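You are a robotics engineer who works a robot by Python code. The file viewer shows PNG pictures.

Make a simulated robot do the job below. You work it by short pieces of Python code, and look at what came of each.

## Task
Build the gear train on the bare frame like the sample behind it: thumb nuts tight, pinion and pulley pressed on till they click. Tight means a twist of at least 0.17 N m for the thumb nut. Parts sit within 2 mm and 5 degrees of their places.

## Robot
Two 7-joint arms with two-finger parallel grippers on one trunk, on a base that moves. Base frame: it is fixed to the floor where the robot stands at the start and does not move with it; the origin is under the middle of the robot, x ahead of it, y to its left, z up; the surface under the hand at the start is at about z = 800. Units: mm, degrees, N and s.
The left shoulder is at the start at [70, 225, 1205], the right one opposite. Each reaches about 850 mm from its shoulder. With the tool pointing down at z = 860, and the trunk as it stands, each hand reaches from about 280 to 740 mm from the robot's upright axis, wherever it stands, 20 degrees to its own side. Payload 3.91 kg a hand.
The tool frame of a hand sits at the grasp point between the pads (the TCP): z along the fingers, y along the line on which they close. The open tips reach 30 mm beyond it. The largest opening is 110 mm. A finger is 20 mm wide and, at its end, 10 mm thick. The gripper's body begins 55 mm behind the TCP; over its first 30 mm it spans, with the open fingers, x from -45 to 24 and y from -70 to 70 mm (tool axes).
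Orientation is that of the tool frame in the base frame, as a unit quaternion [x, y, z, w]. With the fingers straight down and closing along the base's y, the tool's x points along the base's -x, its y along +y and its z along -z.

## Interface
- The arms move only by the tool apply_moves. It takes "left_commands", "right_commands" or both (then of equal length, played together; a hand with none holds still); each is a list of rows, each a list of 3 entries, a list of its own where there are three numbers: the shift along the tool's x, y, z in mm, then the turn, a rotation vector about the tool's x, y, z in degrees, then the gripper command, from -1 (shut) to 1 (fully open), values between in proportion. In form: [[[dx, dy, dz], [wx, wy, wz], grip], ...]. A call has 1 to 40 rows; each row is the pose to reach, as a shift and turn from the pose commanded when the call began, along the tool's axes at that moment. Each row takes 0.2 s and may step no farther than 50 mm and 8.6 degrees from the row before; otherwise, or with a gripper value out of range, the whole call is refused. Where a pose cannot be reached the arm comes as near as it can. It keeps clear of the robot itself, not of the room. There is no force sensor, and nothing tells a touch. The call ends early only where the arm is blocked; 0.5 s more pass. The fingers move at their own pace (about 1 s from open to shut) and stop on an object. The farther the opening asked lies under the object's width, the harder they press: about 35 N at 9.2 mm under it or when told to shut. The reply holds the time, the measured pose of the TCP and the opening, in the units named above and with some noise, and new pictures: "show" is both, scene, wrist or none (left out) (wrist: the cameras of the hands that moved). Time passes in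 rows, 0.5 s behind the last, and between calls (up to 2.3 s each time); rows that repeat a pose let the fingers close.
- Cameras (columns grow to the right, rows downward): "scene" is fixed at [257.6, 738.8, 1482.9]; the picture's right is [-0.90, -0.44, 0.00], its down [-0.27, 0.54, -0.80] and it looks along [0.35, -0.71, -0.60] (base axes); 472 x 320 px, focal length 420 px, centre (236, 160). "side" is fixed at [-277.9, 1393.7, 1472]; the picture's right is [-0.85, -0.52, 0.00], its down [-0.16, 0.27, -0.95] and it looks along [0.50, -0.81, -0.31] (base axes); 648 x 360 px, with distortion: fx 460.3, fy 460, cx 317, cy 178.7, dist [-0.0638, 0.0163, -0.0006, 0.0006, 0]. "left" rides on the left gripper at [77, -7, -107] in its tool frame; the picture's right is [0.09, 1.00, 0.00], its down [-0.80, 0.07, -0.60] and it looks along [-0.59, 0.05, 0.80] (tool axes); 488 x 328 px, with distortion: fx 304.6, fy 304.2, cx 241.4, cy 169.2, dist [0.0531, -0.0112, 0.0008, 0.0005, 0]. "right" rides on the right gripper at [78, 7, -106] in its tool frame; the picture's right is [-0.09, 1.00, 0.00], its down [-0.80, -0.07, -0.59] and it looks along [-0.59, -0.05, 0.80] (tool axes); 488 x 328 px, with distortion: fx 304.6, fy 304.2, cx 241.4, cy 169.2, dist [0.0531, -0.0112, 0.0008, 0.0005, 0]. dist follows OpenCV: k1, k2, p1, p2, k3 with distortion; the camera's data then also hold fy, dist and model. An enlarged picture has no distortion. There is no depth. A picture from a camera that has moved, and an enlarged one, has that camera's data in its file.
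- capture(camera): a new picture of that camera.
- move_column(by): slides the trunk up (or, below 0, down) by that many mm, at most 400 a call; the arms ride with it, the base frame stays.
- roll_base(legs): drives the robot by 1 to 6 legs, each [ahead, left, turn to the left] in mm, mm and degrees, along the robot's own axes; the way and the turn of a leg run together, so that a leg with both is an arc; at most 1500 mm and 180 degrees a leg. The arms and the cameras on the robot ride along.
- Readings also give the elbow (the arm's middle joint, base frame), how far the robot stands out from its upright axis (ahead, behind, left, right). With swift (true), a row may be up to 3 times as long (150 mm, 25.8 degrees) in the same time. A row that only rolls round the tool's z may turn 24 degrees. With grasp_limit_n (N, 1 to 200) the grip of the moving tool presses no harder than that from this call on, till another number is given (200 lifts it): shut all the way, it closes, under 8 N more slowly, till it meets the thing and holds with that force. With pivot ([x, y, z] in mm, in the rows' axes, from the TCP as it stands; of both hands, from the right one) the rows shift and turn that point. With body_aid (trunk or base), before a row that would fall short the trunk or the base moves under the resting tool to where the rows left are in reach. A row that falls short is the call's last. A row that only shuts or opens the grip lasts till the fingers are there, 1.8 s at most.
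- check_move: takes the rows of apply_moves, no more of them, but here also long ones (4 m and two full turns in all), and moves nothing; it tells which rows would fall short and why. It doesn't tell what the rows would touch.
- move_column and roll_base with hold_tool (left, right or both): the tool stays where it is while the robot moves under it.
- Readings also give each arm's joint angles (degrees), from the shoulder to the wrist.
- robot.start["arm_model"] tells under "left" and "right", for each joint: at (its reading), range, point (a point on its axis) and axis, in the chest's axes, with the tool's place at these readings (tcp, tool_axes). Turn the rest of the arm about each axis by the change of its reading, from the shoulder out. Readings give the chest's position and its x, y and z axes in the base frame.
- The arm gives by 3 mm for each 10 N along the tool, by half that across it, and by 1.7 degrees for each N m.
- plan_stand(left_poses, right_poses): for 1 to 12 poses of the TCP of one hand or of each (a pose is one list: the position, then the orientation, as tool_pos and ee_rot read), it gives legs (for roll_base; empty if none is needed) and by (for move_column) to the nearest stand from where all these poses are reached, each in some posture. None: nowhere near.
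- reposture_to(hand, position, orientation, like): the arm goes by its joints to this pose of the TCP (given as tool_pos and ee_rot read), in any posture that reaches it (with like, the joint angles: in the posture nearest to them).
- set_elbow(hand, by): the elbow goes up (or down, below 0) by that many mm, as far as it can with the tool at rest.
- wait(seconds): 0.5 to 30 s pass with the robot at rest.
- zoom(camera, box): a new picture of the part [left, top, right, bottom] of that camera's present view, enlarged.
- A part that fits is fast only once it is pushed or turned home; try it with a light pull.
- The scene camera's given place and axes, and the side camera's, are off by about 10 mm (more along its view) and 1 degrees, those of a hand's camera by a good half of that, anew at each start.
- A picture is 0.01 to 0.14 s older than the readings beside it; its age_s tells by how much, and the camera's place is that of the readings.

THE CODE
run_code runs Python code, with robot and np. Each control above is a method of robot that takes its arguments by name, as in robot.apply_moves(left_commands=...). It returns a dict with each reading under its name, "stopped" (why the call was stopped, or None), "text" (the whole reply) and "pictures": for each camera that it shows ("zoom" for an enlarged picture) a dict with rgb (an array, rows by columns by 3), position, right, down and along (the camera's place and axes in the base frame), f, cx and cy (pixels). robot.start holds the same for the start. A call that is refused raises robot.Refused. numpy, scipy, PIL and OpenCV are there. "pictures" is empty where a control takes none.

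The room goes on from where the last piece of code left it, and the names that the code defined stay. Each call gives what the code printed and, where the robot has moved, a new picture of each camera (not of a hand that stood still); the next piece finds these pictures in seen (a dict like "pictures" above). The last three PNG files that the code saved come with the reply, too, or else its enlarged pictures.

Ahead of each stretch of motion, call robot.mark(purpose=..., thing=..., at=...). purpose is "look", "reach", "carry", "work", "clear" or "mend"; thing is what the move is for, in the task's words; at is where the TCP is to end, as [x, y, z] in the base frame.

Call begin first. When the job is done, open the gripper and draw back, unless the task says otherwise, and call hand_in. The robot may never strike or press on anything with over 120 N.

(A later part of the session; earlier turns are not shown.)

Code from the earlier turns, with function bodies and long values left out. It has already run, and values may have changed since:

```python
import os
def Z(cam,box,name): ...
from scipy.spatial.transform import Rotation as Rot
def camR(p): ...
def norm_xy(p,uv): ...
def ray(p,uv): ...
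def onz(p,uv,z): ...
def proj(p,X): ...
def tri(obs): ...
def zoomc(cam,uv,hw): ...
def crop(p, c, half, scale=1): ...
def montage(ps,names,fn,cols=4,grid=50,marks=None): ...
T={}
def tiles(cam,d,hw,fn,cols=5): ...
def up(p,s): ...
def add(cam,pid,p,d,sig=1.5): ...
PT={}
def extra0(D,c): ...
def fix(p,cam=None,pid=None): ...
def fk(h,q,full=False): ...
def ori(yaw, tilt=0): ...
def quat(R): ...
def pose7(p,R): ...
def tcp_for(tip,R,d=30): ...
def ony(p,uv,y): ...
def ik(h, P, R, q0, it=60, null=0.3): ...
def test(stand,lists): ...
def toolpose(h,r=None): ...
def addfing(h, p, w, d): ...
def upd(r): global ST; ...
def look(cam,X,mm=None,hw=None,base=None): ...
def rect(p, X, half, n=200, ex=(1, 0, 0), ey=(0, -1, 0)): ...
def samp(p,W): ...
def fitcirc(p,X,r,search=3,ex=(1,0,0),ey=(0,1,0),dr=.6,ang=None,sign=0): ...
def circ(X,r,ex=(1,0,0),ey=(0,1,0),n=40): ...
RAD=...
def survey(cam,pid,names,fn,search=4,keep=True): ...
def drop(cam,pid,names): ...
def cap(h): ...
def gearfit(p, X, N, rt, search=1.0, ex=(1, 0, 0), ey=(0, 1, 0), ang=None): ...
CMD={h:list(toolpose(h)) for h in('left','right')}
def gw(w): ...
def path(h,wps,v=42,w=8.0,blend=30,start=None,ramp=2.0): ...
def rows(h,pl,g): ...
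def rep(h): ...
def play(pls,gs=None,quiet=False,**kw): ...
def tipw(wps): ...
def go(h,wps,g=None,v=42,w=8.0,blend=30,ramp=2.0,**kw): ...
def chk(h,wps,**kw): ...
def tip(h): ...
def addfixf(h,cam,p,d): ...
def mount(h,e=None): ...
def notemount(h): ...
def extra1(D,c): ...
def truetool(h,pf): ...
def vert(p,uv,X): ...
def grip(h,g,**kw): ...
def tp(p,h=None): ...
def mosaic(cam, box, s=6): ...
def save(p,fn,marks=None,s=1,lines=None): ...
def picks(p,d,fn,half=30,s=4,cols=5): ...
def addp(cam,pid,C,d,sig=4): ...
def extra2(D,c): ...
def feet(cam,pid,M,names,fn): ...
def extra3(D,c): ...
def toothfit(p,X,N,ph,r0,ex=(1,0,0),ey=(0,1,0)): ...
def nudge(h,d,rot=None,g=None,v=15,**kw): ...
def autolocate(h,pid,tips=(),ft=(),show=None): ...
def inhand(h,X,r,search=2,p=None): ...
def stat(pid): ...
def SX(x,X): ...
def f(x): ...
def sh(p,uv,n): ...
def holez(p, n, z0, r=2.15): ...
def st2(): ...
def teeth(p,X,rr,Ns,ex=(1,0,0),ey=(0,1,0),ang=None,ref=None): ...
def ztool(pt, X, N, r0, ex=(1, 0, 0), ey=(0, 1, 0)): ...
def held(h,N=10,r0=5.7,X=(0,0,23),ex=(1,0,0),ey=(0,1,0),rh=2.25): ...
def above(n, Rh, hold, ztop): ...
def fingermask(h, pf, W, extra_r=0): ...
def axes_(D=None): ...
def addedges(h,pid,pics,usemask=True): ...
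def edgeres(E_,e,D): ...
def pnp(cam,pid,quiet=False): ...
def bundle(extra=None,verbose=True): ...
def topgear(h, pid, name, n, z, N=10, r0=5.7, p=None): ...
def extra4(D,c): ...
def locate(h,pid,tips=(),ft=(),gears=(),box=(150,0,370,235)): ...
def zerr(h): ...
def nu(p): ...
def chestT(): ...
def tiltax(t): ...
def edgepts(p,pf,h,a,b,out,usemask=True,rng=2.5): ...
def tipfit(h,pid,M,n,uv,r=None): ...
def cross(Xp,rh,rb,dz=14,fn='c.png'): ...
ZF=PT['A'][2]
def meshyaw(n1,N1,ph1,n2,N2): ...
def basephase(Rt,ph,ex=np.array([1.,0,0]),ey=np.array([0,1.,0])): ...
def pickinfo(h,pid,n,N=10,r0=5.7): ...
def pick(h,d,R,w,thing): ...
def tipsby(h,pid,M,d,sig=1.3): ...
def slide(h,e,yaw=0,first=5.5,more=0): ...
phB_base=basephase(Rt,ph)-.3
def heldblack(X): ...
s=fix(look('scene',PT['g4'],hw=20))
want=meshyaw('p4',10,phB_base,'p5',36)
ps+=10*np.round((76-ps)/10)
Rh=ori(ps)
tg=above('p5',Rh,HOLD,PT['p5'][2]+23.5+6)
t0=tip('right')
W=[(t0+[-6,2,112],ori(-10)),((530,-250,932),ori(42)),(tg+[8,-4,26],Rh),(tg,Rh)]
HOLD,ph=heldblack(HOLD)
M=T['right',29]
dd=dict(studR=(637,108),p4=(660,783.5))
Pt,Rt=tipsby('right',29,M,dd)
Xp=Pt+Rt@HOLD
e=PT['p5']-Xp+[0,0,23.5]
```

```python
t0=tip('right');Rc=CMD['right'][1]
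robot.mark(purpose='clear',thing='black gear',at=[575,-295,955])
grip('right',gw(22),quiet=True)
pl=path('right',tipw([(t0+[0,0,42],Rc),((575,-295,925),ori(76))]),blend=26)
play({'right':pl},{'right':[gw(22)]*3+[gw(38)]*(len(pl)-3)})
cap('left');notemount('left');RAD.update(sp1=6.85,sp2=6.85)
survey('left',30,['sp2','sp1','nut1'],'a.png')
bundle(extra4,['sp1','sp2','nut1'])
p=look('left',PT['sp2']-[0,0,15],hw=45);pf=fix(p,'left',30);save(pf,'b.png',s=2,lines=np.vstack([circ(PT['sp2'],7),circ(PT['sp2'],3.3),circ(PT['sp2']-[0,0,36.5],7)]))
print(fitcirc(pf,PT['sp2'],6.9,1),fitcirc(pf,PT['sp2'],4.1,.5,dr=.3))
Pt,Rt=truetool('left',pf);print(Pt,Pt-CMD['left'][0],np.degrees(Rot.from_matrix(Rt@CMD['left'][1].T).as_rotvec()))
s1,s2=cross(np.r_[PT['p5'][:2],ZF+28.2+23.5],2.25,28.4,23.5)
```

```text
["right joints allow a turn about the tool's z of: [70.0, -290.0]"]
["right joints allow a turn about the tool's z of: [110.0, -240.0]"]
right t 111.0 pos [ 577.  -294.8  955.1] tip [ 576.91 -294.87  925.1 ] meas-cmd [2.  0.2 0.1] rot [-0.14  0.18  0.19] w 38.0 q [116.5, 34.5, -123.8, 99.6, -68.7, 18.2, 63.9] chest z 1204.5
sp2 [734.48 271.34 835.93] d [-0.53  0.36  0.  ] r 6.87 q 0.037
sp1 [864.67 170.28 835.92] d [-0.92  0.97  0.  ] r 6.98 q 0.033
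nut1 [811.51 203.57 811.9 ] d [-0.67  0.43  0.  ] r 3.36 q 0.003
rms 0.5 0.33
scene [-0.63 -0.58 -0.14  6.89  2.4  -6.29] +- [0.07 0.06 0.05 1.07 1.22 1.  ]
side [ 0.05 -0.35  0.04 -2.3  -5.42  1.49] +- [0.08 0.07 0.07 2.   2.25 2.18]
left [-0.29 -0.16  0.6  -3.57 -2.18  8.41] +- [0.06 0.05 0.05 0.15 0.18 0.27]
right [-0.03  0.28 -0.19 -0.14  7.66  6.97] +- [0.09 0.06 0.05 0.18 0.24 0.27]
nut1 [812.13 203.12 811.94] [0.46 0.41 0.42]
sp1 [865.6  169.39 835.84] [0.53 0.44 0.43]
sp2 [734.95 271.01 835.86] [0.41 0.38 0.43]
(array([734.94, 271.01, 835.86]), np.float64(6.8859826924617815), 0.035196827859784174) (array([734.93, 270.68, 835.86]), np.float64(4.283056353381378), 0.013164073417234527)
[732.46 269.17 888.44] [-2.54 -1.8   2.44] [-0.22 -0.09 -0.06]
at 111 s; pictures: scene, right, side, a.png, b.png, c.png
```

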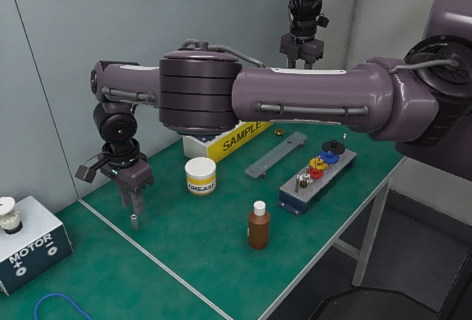

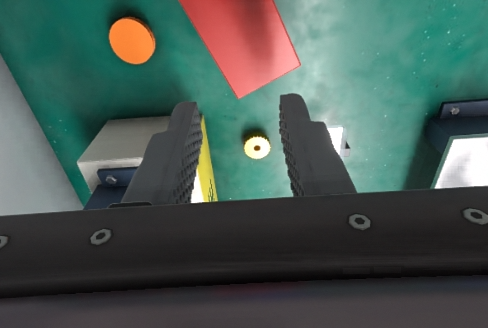

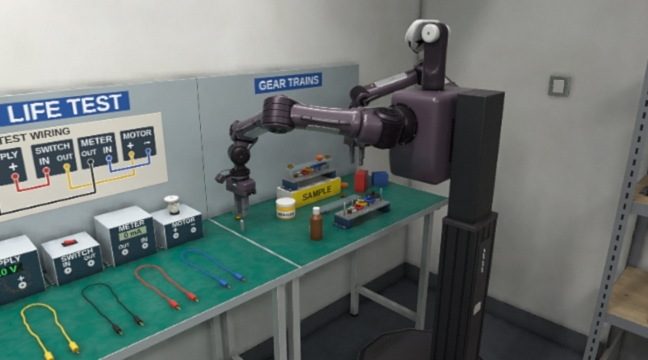

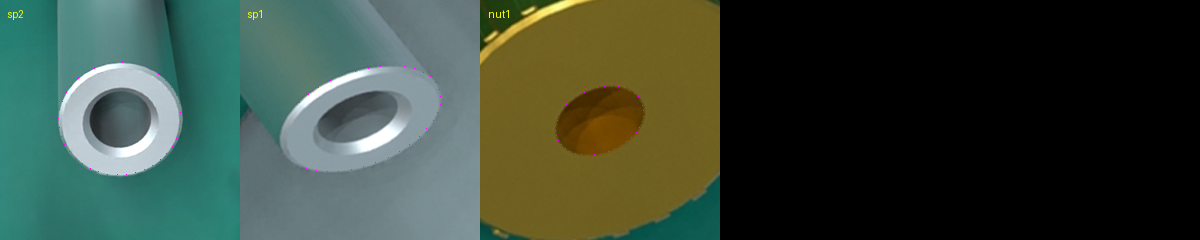

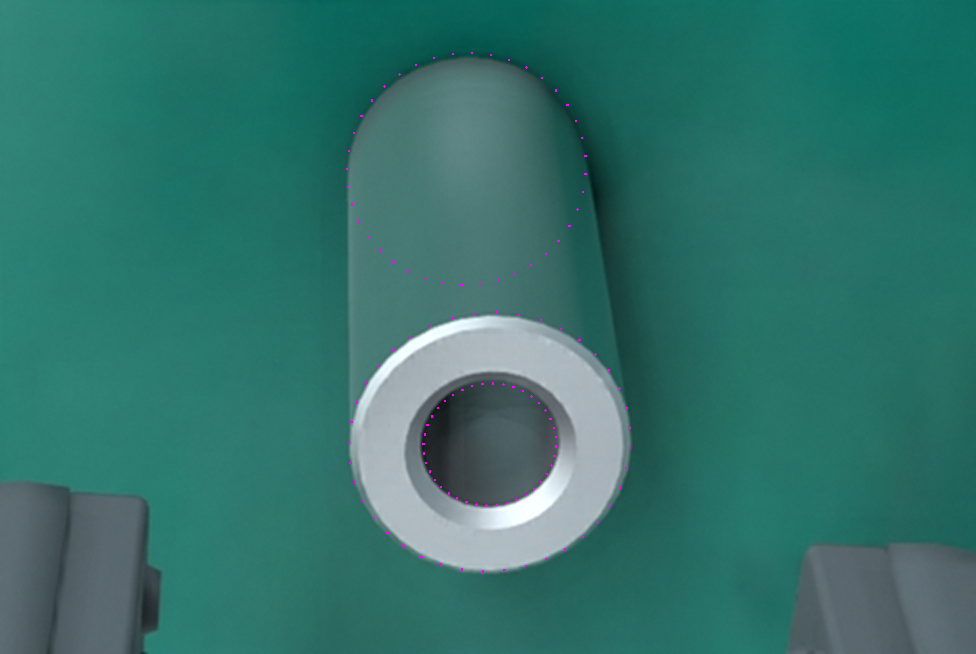

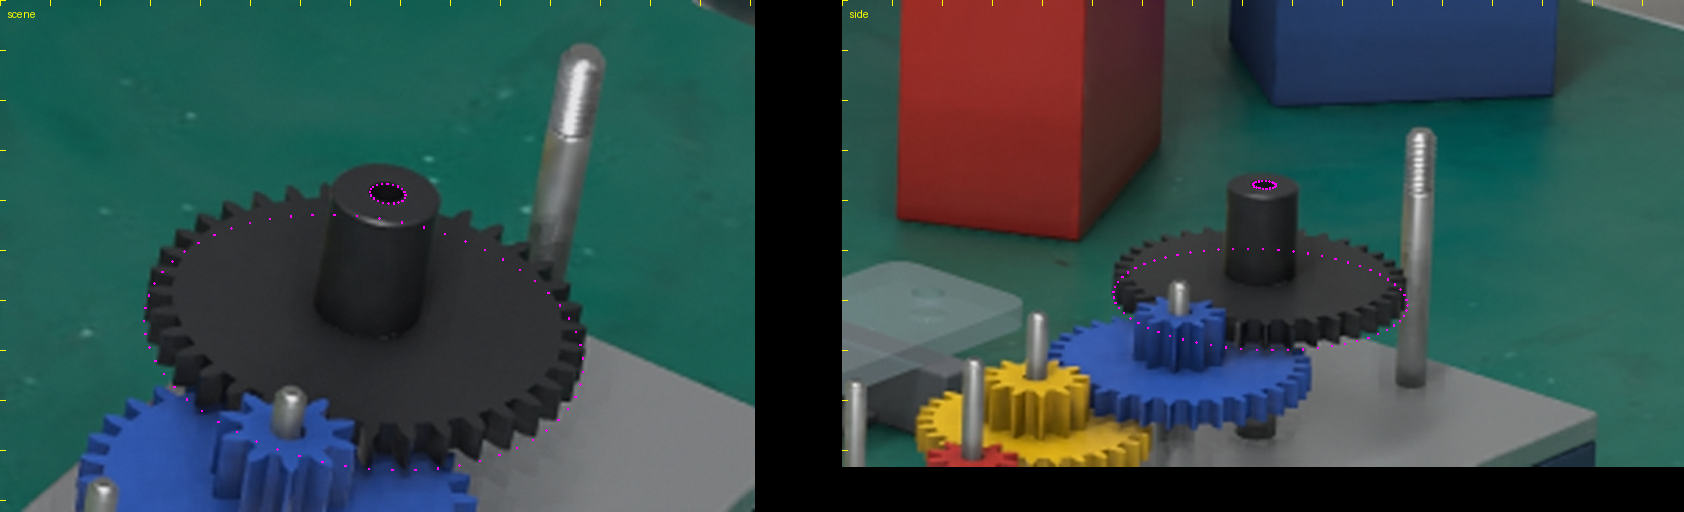

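```python
d=PT['sp2']+[0,0,-13]-(Pt+30*Rt[:,2]);print(d)
pick('left',d,ori(-102),25,'spacer')
def heldsp(X,ex=(1,0,0),ey=(0,1,0)):
    p=zoomc('left',(252,128),55);pt=tp(p,'left');o=np.array(pt['position']);ex=np.array(ex,float);ey=np.array(ey,float);ez=np.cross(ex,ey)
    X,r,q=fitcirc(pt,X,4.28,3,ex,ey,dr=.3);X=o+(X-o)*4.28/r
    print('top',X,r,q);save(pt,'a.png',s=2,lines=np.vstack([circ(X,4.28,ex,ey),circ(X+.4*ez,7,ex,ey),circ(X+36*ez,7,ex,ey)]));return X
HOLD=heldsp(np.array([0,0,17.]))
Rh=ori(-108);tg=above('studR',Rh,HOLD,PT['studR'][2]+36.5+6)
t0=tip('left')
W=[(t0+[-8,-6,75],ori(-102)),((590,80,940),ori(-104)),(tg+[14,14,16],Rh),(tg,Rh)]
chk('left',W+[(tg-[0,0,60],Rh)]);print(tg)
```

```text
[  2.44   1.95 -35.58]
["left joints allow a turn about the tool's z of: [200.0, -160.0]"]
["left joints allow a turn about the tool's z of: [200.0, -160.0]"]
left t 112.9 pos [737.2 273.5 853.6] tip [737.11 273.42 823.6 ] meas-cmd [-0.24  0.57  3.18] rot [-0.14  0.18 -0.09] w 12.8 q [100.2, 51.4, -125.6, 73.6, -64.8, 13.7, 23.3] chest z 1205.5
top [-2.57  0.03 16.72] 4.290438924417976 0.014424717519330218
19 every row is in reach
[ 400.24 -154.41  921.18]
at 113 s; pictures: scene, left, side, a.png
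```

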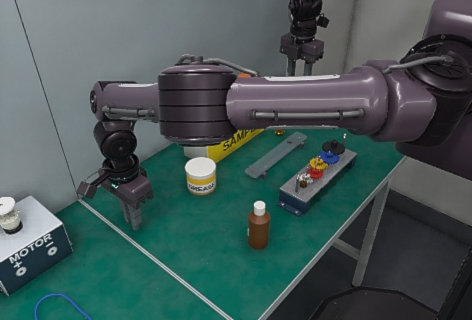

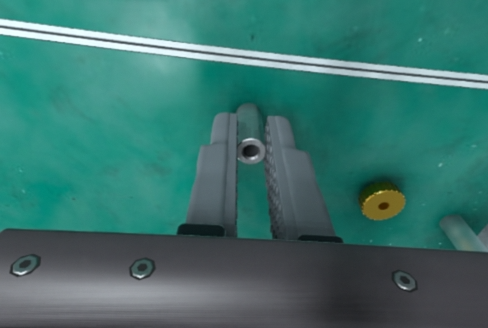

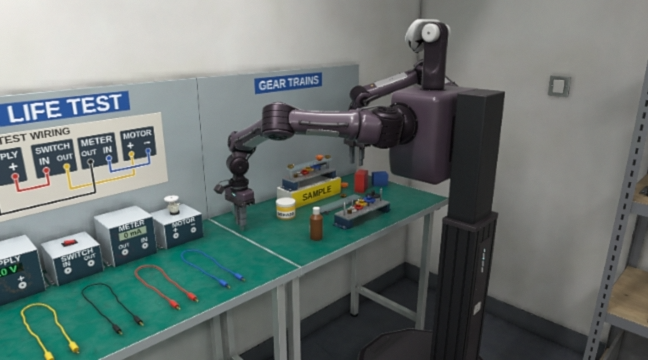

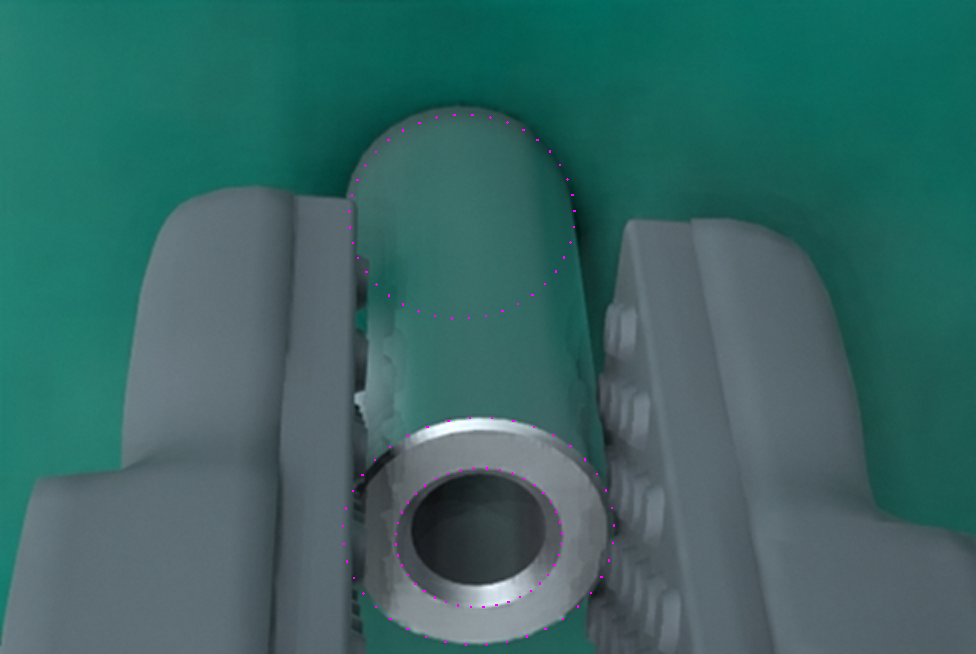

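```python
robot.mark(purpose='carry',thing='spacer',at=(tg+[0,0,30]).tolist())
go('left',W,blend=22)
Pt,Rt=locate('left',31,box=(130,0,370,235))
save(fix(T['left',31],'left',31),'b.png',[PT[k] for k in('p4','p5','studR','C','D')]+[np.r_[PT['p5'][:2],ZF+51.7]])
HOLD=heldsp(HOLD);Xp=Pt+Rt@HOLD
s1,s2=cross(Xp-[0,0,0],7,7,36.5)
```

```text
["left joints allow a turn about the tool's z of: [200.0, -60.0]"]
left t 117.5 pos [ 400.7 -152.8  951.8] tip [ 400.68 -152.67  921.8 ] meas-cmd [0.46 1.61 0.62] rot [ 0.25  0.04 -0.23] w 12.8 q [111.2, -3.2, -102.9, 112.3, -69.3, 14.1, 109.5] chest z 1204.8
edge 1 23 28 159.0 215.0 n 35.65
edge -1 31 31 159.0 215.0 n -36.30
pnp [-0.01  0.01  0.03  0.25  0.16 -0.21] +- [0.1  0.08 0.08 0.33 0.51 0.41] {} [-0.2 -0.1  0.  -0.1  0.1  0.2]
err [-0.06  2.5  -0.46] [ 0.21 -0.06 -0.2 ]
top [-5.59  0.38 21.1 ] 4.1244033398141005 0.0751586269796524
at 117 s; pictures: scene, left, side, b.png, a.png, c.png
```

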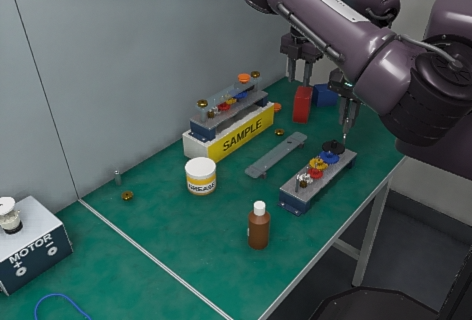

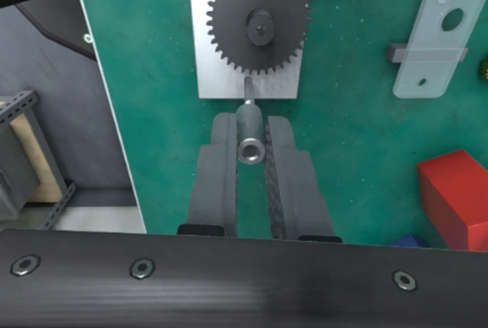

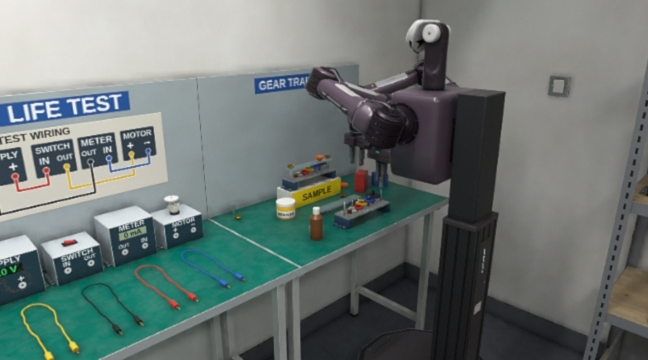

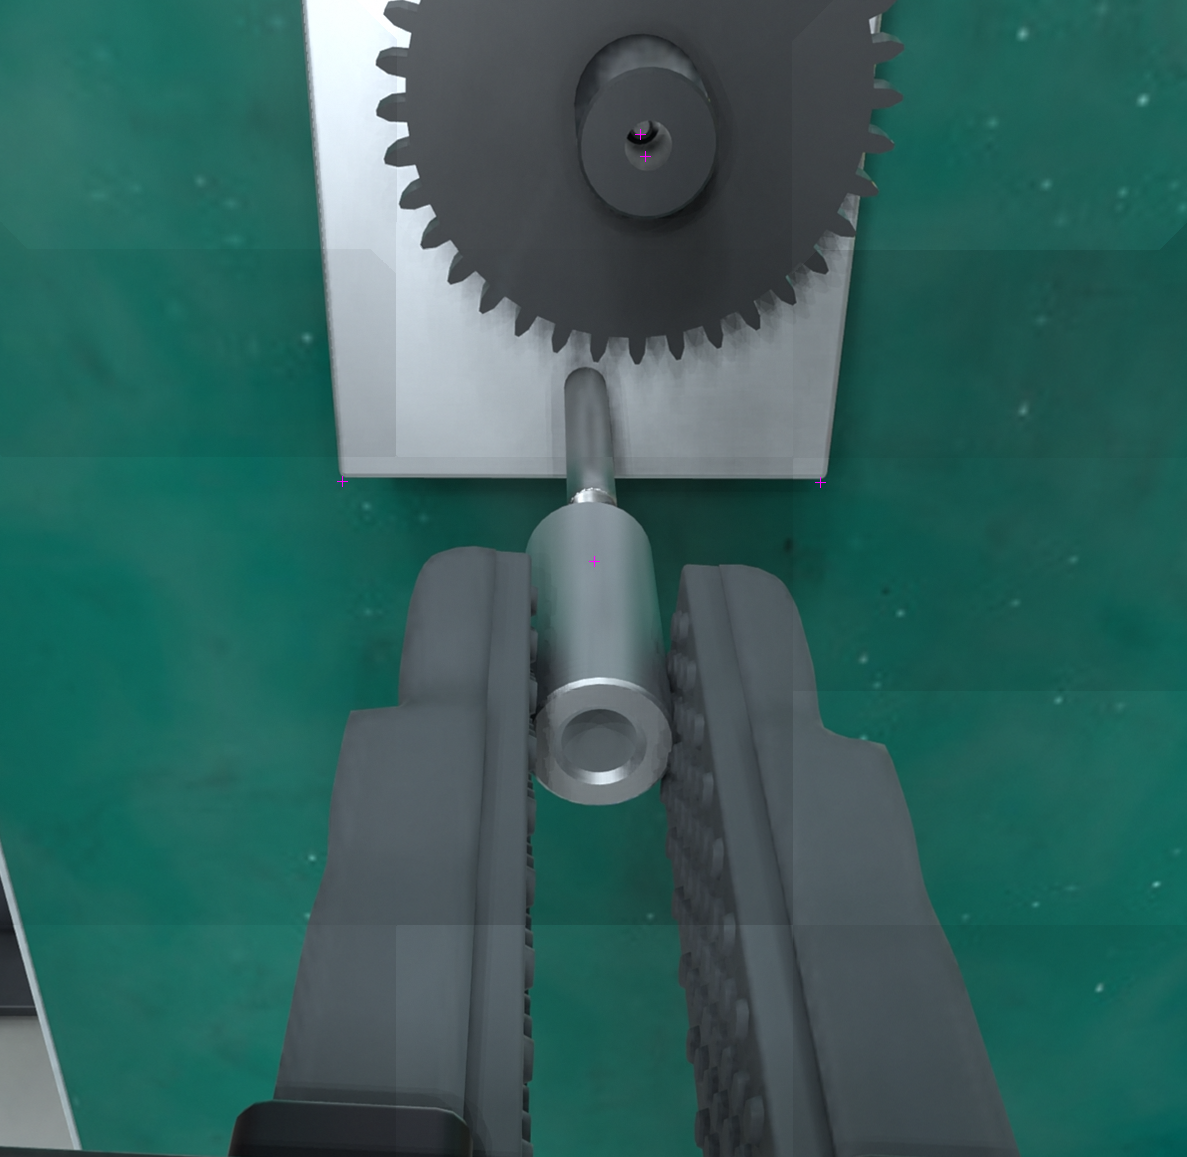

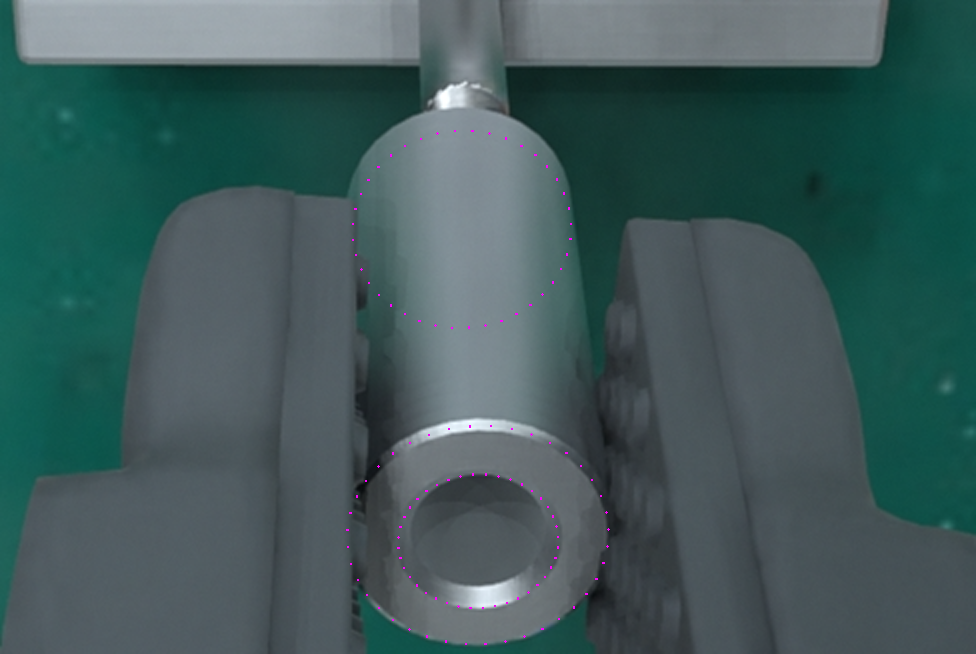

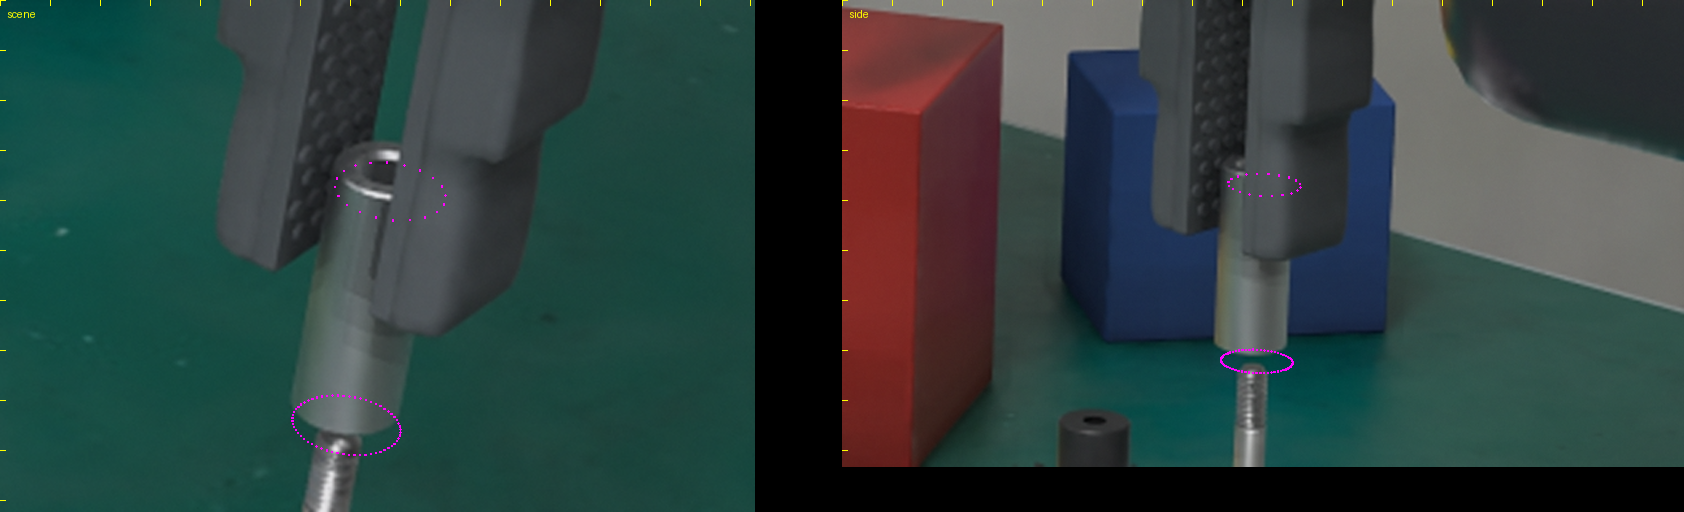

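```python
HOLD=np.array([-2.57,.03,16.72]);BOT=np.array([-2.1,0,53.])
M=T['left',31];PT['hub']=np.r_[PT['p5'][:2],ZF+51.7]
pf=fix(M,'left',31);X,r,q=fitcirc(pf,PT['hub'],2.25,2);print(X-PT['hub'],r,q);add('left',31,M,{'hub':proj(pf,X)[0]},2.5);pnp('left',31)
feet('left',31,M,['studR'],'x.png');os.remove('x.png');pnp('left',31)
Pt,Rt=truetool('left',fix(M,'left',31));Xb=Pt+Rt@BOT;e=PT['studR']-Xb;print(e,Pt-CMD['left'][0])
s1,s2=cross(Pt+Rt@HOLD,7,7,36.3)
```

```text
[0.42 0.89 0.  ] 2.2918714620269203 0.017852445708839634
pnp [-0.06  0.03  0.04  0.16  0.75  0.24] +- [0.1  0.08 0.08 0.31 0.33 0.25] {'hub': [-0.7, 0.4]} [-0.2 -0.1  0.1 -0.2 -0.   0.1]
studR [-0.01 -0.15  0.  ] r 2.99 q 0.017
pnp [-0.04  0.03  0.04  0.15  0.73  0.23] +- [0.09 0.08 0.08 0.31 0.32 0.25] {'hub': [-0.7, 0.6], 'studR_f': [-0.1, -0.3]} [-0.3 -0.1  0.1 -0.1 -0.   0.1]
[ 0.12 -2.36 -5.78] [-0.29  1.75 -0.43]
at 117 s; pictures: c.png
```

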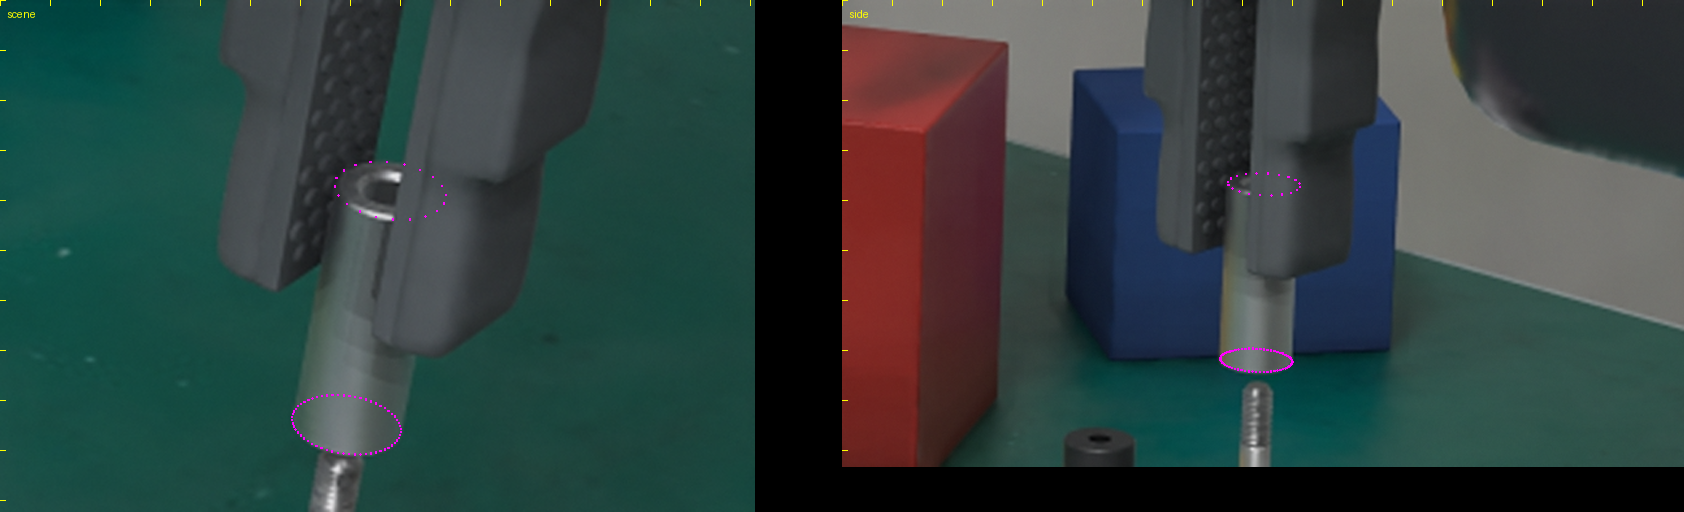

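```python
robot.mark(purpose='carry',thing='spacer',at=[400.2,-154.4,892])
slide('left',e+[0,.2,0],first=7)
if zerr('left')<3:
    nudge('left',[0,0,-33],v=12,ramp=0)
cap('left');M=mosaic('left',[170,0,330,180],5);save(M,'a.png')
s1,s2=cross(np.r_[PT['studR'][:2],PT['studR'][2]+36.3-40],7,7,36.3)
```

```text
["left joints allow a turn about the tool's z of: [180.0, -60.0]"]
left t 118.6 pos [ 399.2 -155.3  941.1] tip [ 399.23 -155.13  911.1 ] meas-cmd [-1.16  1.28  2.7 ] rot [ 0.32 -0.05 -0.23] w 12.8 q [110.0, -4.5, -104.2, 110.9, -68.7, 13.0, 109.2] chest z 1204.9
["left joints allow a turn about the tool's z of: [150.0, -70.0]"]
left t 119.6 pos [ 400.4 -155.7  907.2] tip [ 400.39 -155.48  877.2 ] meas-cmd [0.04 0.88 1.8 ] rot [ 0.41  0.02 -0.23] w 12.7 q [107.3, -6.1, -108.3, 109.5, -65.8, 9.6, 108.8] chest z 1205.2
at 120 s; pictures: scene, left, side, a.png, c.png
```

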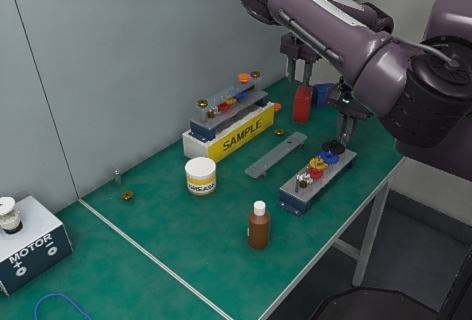

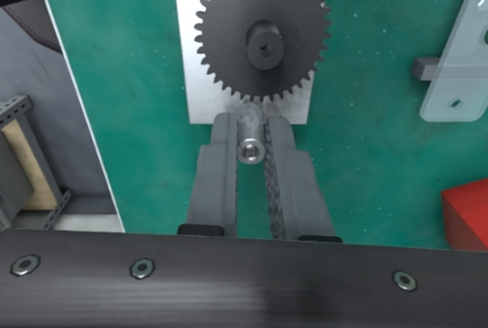

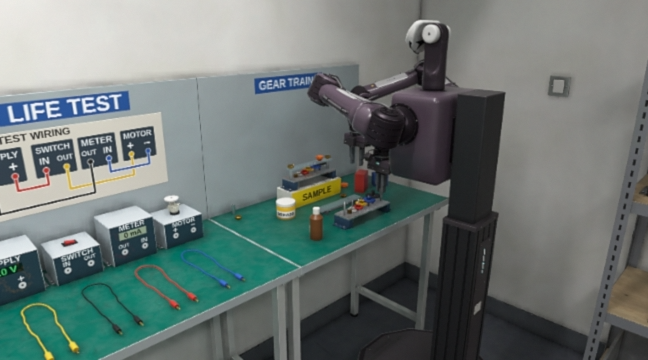

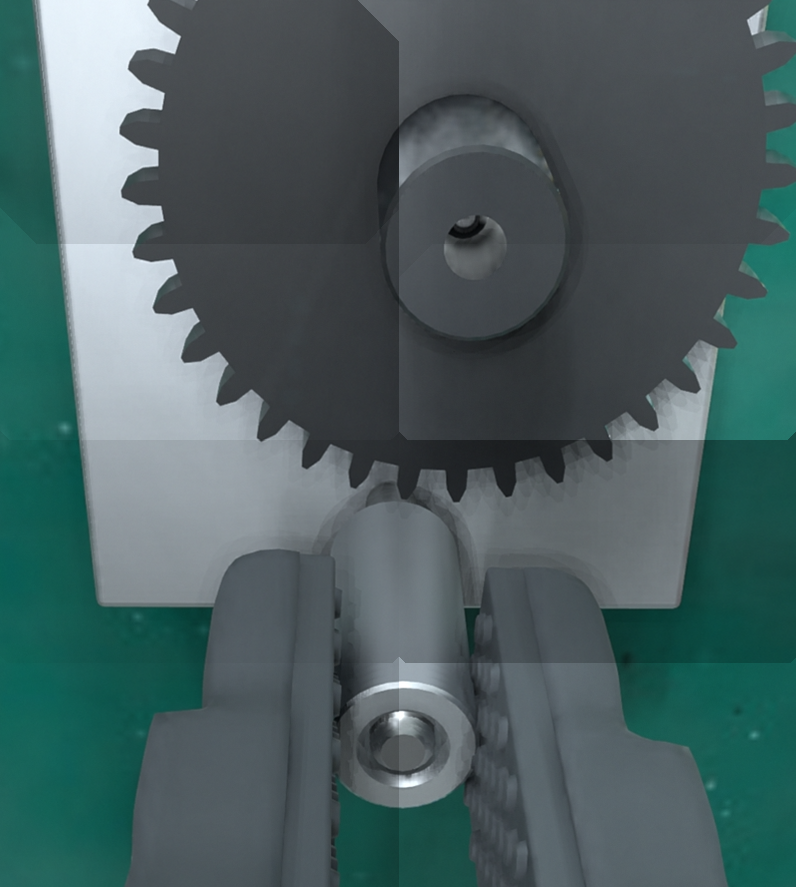

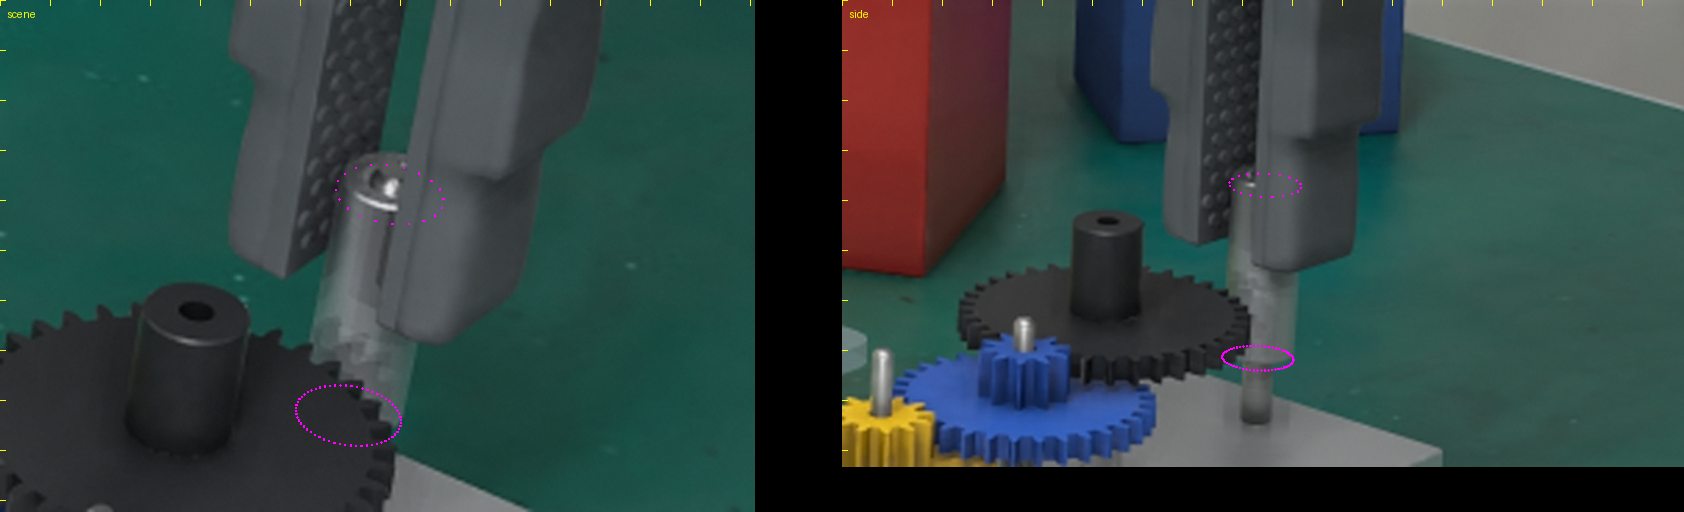

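```python
nudge('left',[0,0,-14.8],v=6,ramp=0)
robot.mark(purpose='clear',thing='spacer',at=[400,-154,945])
grip('left',gw(21),quiet=True)
t0=tip('left');Rc=CMD['left'][1];Rg=ori(-14,20)
tg=PT['sp1']+[0,0,-7]+7.5*Rg[:,2];hv=tg-38*Rg[:,2]
W=[(t0+[0,0,56],Rc),((600,40,935),ori(-62,8)),(hv-45*Rg[:,2],Rg),(hv,Rg)]
chk('left',W+[(tg,Rg)])
robot.mark(purpose='reach',thing='spacer',at=tcp_for(hv,Rg).tolist())
pl=path('left',tipw(W),blend=26)
play({'left':pl},{'left':[gw(21)]*4+[gw(27)]*(len(pl)-4)})
cap('left');notemount('left');survey('left',32,['sp1'],'a.png')
p=look('left',PT['sp1']-[0,0,15],hw=60);pf=fix(p,'left');X,r,q=fitcirc(pf,PT['sp1'],4.28,3,dr=.3);print(X,r,q)
save(pf,'b.png',s=2,lines=np.vstack([circ(X-[0,0,.4],7),circ(X,4.28),circ(X-[0,0,36],7)]))
Pt,Rt=truetool('left',pf);print(Pt,Pt-CMD['left'][0],np.degrees(Rot.from_matrix(Rt@CMD['left'][1].T).as_rotvec()))
s1,s2=cross(np.r_[PT['studR'][:2],ZF+36.3],7,7,36.3)
```

```text
["left joints allow a turn about the tool's z of: [140.0, -70.0]"]
left t 120.5 pos [ 399.4 -154.1  892.7] tip [ 399.56 -153.91  862.7 ] meas-cmd [-0.96  2.48  2.1 ] rot [ 0.36 -0.3  -0.14] w 12.7 q [105.7, -6.7, -109.9, 108.9, -65.0, 7.7, 108.6] chest z 1205.2
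["left joints allow a turn about the tool's z of: [140.0, -70.0]"]
19 every row is in reach
["left joints allow a turn about the tool's z of: [300.0, -70.0]"]
left t 126.1 pos [844.6 173.2 883.5] tip [854.41 170.68 855.26] meas-cmd [-0.92 -1.2  -2.19] rot [-0.04  0.28 -0.12] w 26.9 q [98.2, 40.8, -120.6, 66.5, -50.8, 6.6, 118.5] chest z 1203.7
sp1 [867.62 171.08 835.84] d [2.02 1.69 0.  ] r 7.03 q 0.013
[868.04 170.99 835.84] 4.300234196971837 0.01804393493234241
[846.55 175.37 883.86] [ 1.03  0.97 -1.84] [-0.07  0.27 -0.11]
at 126 s; pictures: scene, left, side, a.png, b.png, c.png
```

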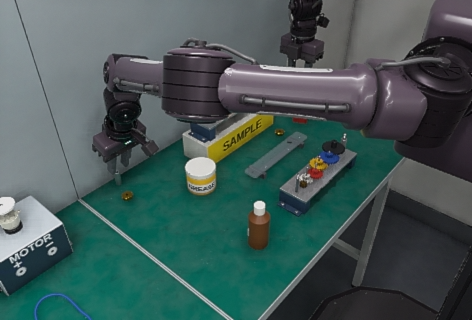

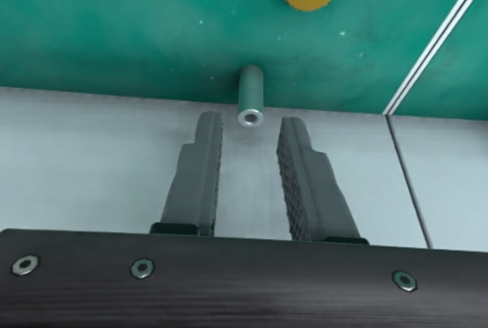

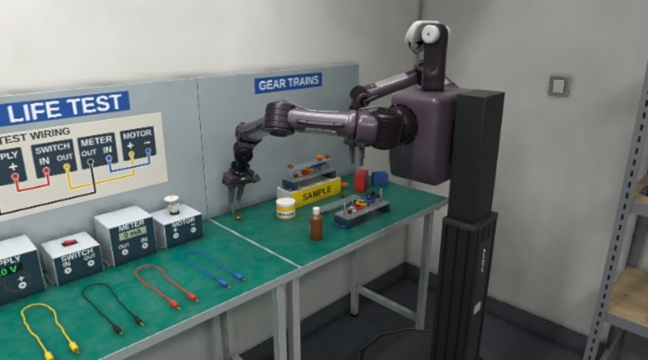

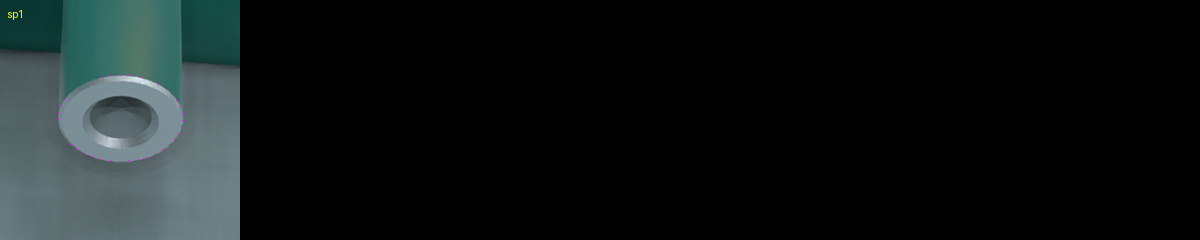

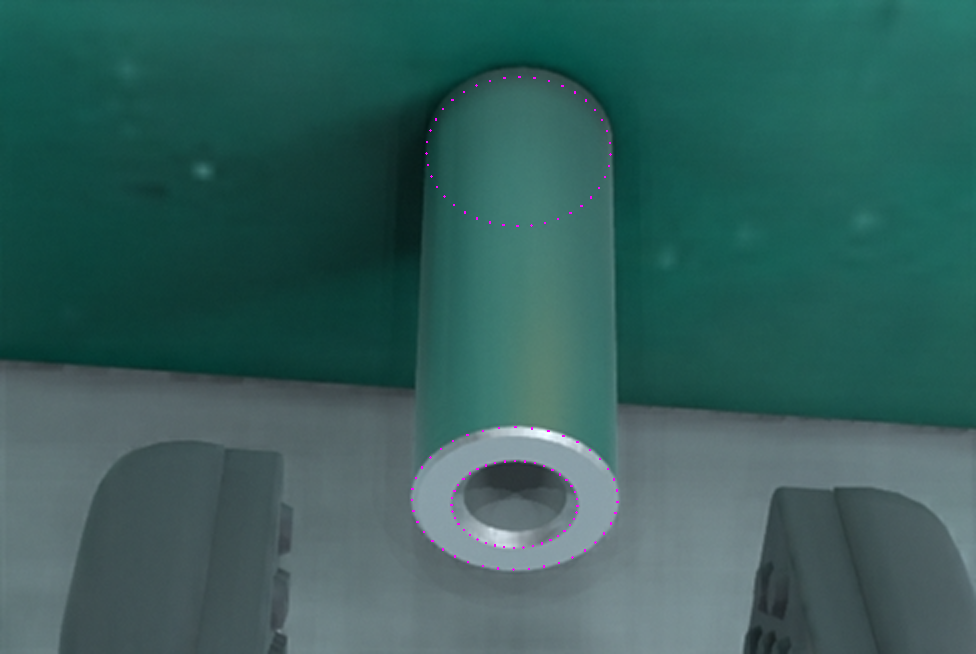

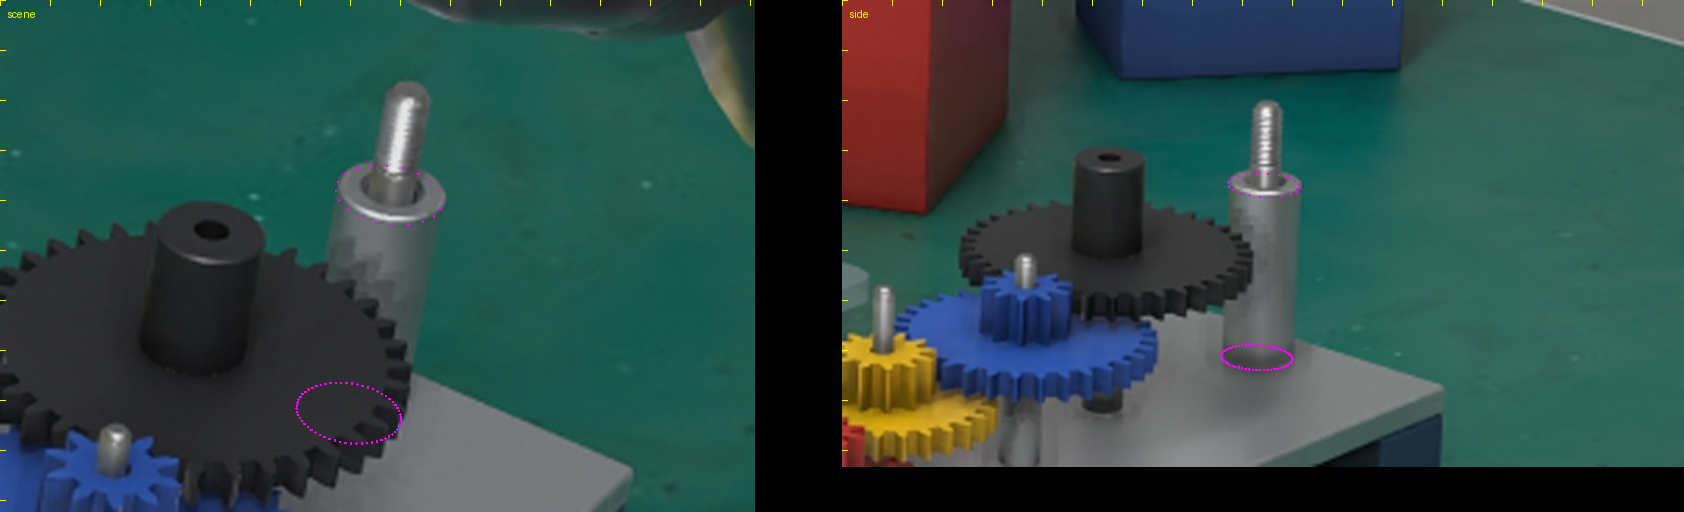

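```python
d=X+[-.8,.2,-6.5]+7.5*Rg[:,2]-(Pt+30*Rt[:,2]);print(d)
t0=tip('left');robot.mark(purpose='reach',thing='spacer',at=(CMD['left'][0]+d).tolist())
go('left',[(t0+d,Rg)],g=gw(25),v=16,ramp=1);grip('left',-1);cap('left');notemount('left')
EX,EY=tiltax(20);EZ=np.cross(EX,EY)
def heldsp(X,ex=(1,0,0),ey=(0,1,0)):
    p=zoomc('left',(252,122),68);pt=tp(p,'left');o=np.array(pt['position']);ex=np.array(ex,float);ey=np.array(ey,float);ez=np.cross(ex,ey)
    X,r,q=fitcirc(pt,X,4.28,3,ex,ey,dr=.3);X=o+(X-o)*4.29/r
    print('top',X,r,q);save(pt,'a.png',s=2,lines=np.vstack([circ(X,4.28,ex,ey),circ(X+.4*ez,7,ex,ey),circ(X+36.6*ez,7,ex,ey)]));return X
HOLD=heldsp(np.array([0,0,22.5])-6.5*EZ,EX,EY)
Rh=ori(-95,20);tg=above('studL',Rh,HOLD,PT['studL'][2]+37+6)
t0=tip('left')
W=[(t0+[-30,7,85],Rg),((640,90,935),ori(-50,20)),(tg+[18,4,12],Rh),(tg,Rh)]
chk('left',W+[(tg-[0,0,60],Rh)]);print(tg)
```

```text
[ 13.36  -2.27 -33.33]
["left joints allow a turn about the tool's z of: [300.0, -330.0]"]
left t 127.5 pos [857.9 172.8 852.6] tip [867.77 170.33 824.38] meas-cmd [-0.99  0.67  0.24] rot [ 0.06  0.16 -0.1 ] w 24.7 q [93.4, 37.2, -120.5, 59.6, -47.7, 7.7, 117.0] chest z 1203.7
["left joints allow a turn about the tool's z of: [300.0, -330.0]"]
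left t 128.3 pos [858.4 172.4 852.5] tip [868.27 169.87 824.28] meas-cmd [-0.49  0.27  0.14] rot [-0.05  0.17 -0.12] w 12.5 q [93.3, 37.0, -120.5, 59.3, -47.8, 7.8, 117.0] chest z 1203.7
top [-1.81  0.02 18.38] 4.188485136203673 0.017927511086034513
17 every row is in reach
[449.6   41.6  923.45]
at 128 s; pictures: scene, left, side, a.png
```

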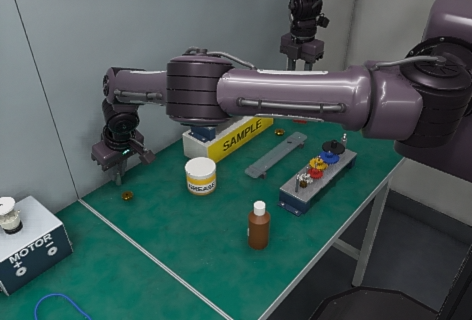

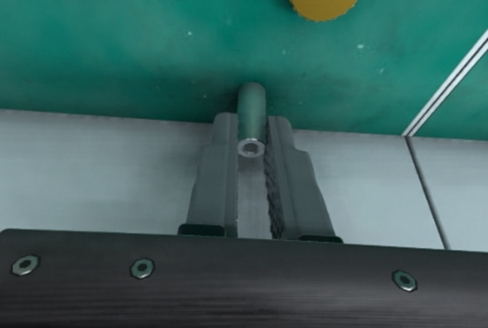

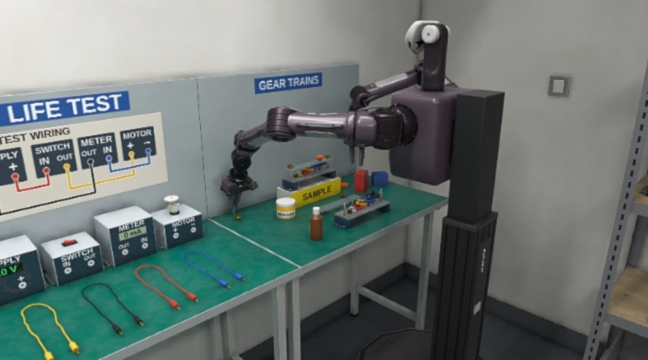

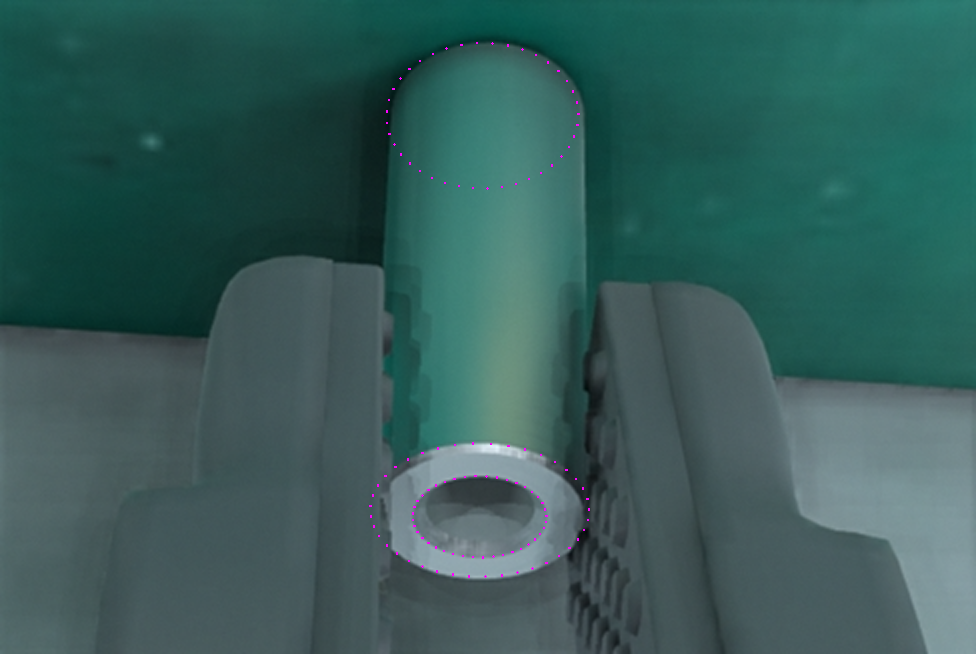

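```python
robot.mark(purpose='carry',thing='spacer',at=tcp_for(tg,Rh).tolist())
go('left',W,blend=22)
Pt,Rt=locate('left',33,box=(130,0,370,235))
save(fix(T['left',33],'left',33),'b.png',[PT[k] for k in('studL','p1','p2','A','B','b1','b2','g0')])
s1,s2=cross(Pt+Rt@HOLD,7,7,36.6)
```

```text
["left joints allow a turn about the tool's z of: [250.0, -80.0]"]
left t 132.4 pos [452.1  51.  954.9] tip [451.14  40.67 926.75] meas-cmd [ 1.61 -0.82  3.26] rot [-0.23  0.1  -0.12] w 12.5 q [87.6, 67.4, -88.2, 144.3, -70.4, 1.2, 83.8] chest z 1207.3
edge 1 52 52 -7.0 161.0 n 36.80
edge -1 118 118 -3.0 215.0 n -35.30
pnp [ 0.   -0.05 -0.02 -0.47 -0.19 -0.  ] +- [0.08 0.06 0.08 0.34 0.42 0.52] {} [ 0.2  0.  -0.2 -0.1  0.   0.1]
err [ 0.75 -0.25  2.14] [-0.22  0.18 -0.26]
at 132 s; pictures: scene, left, side, b.png, c.png
```

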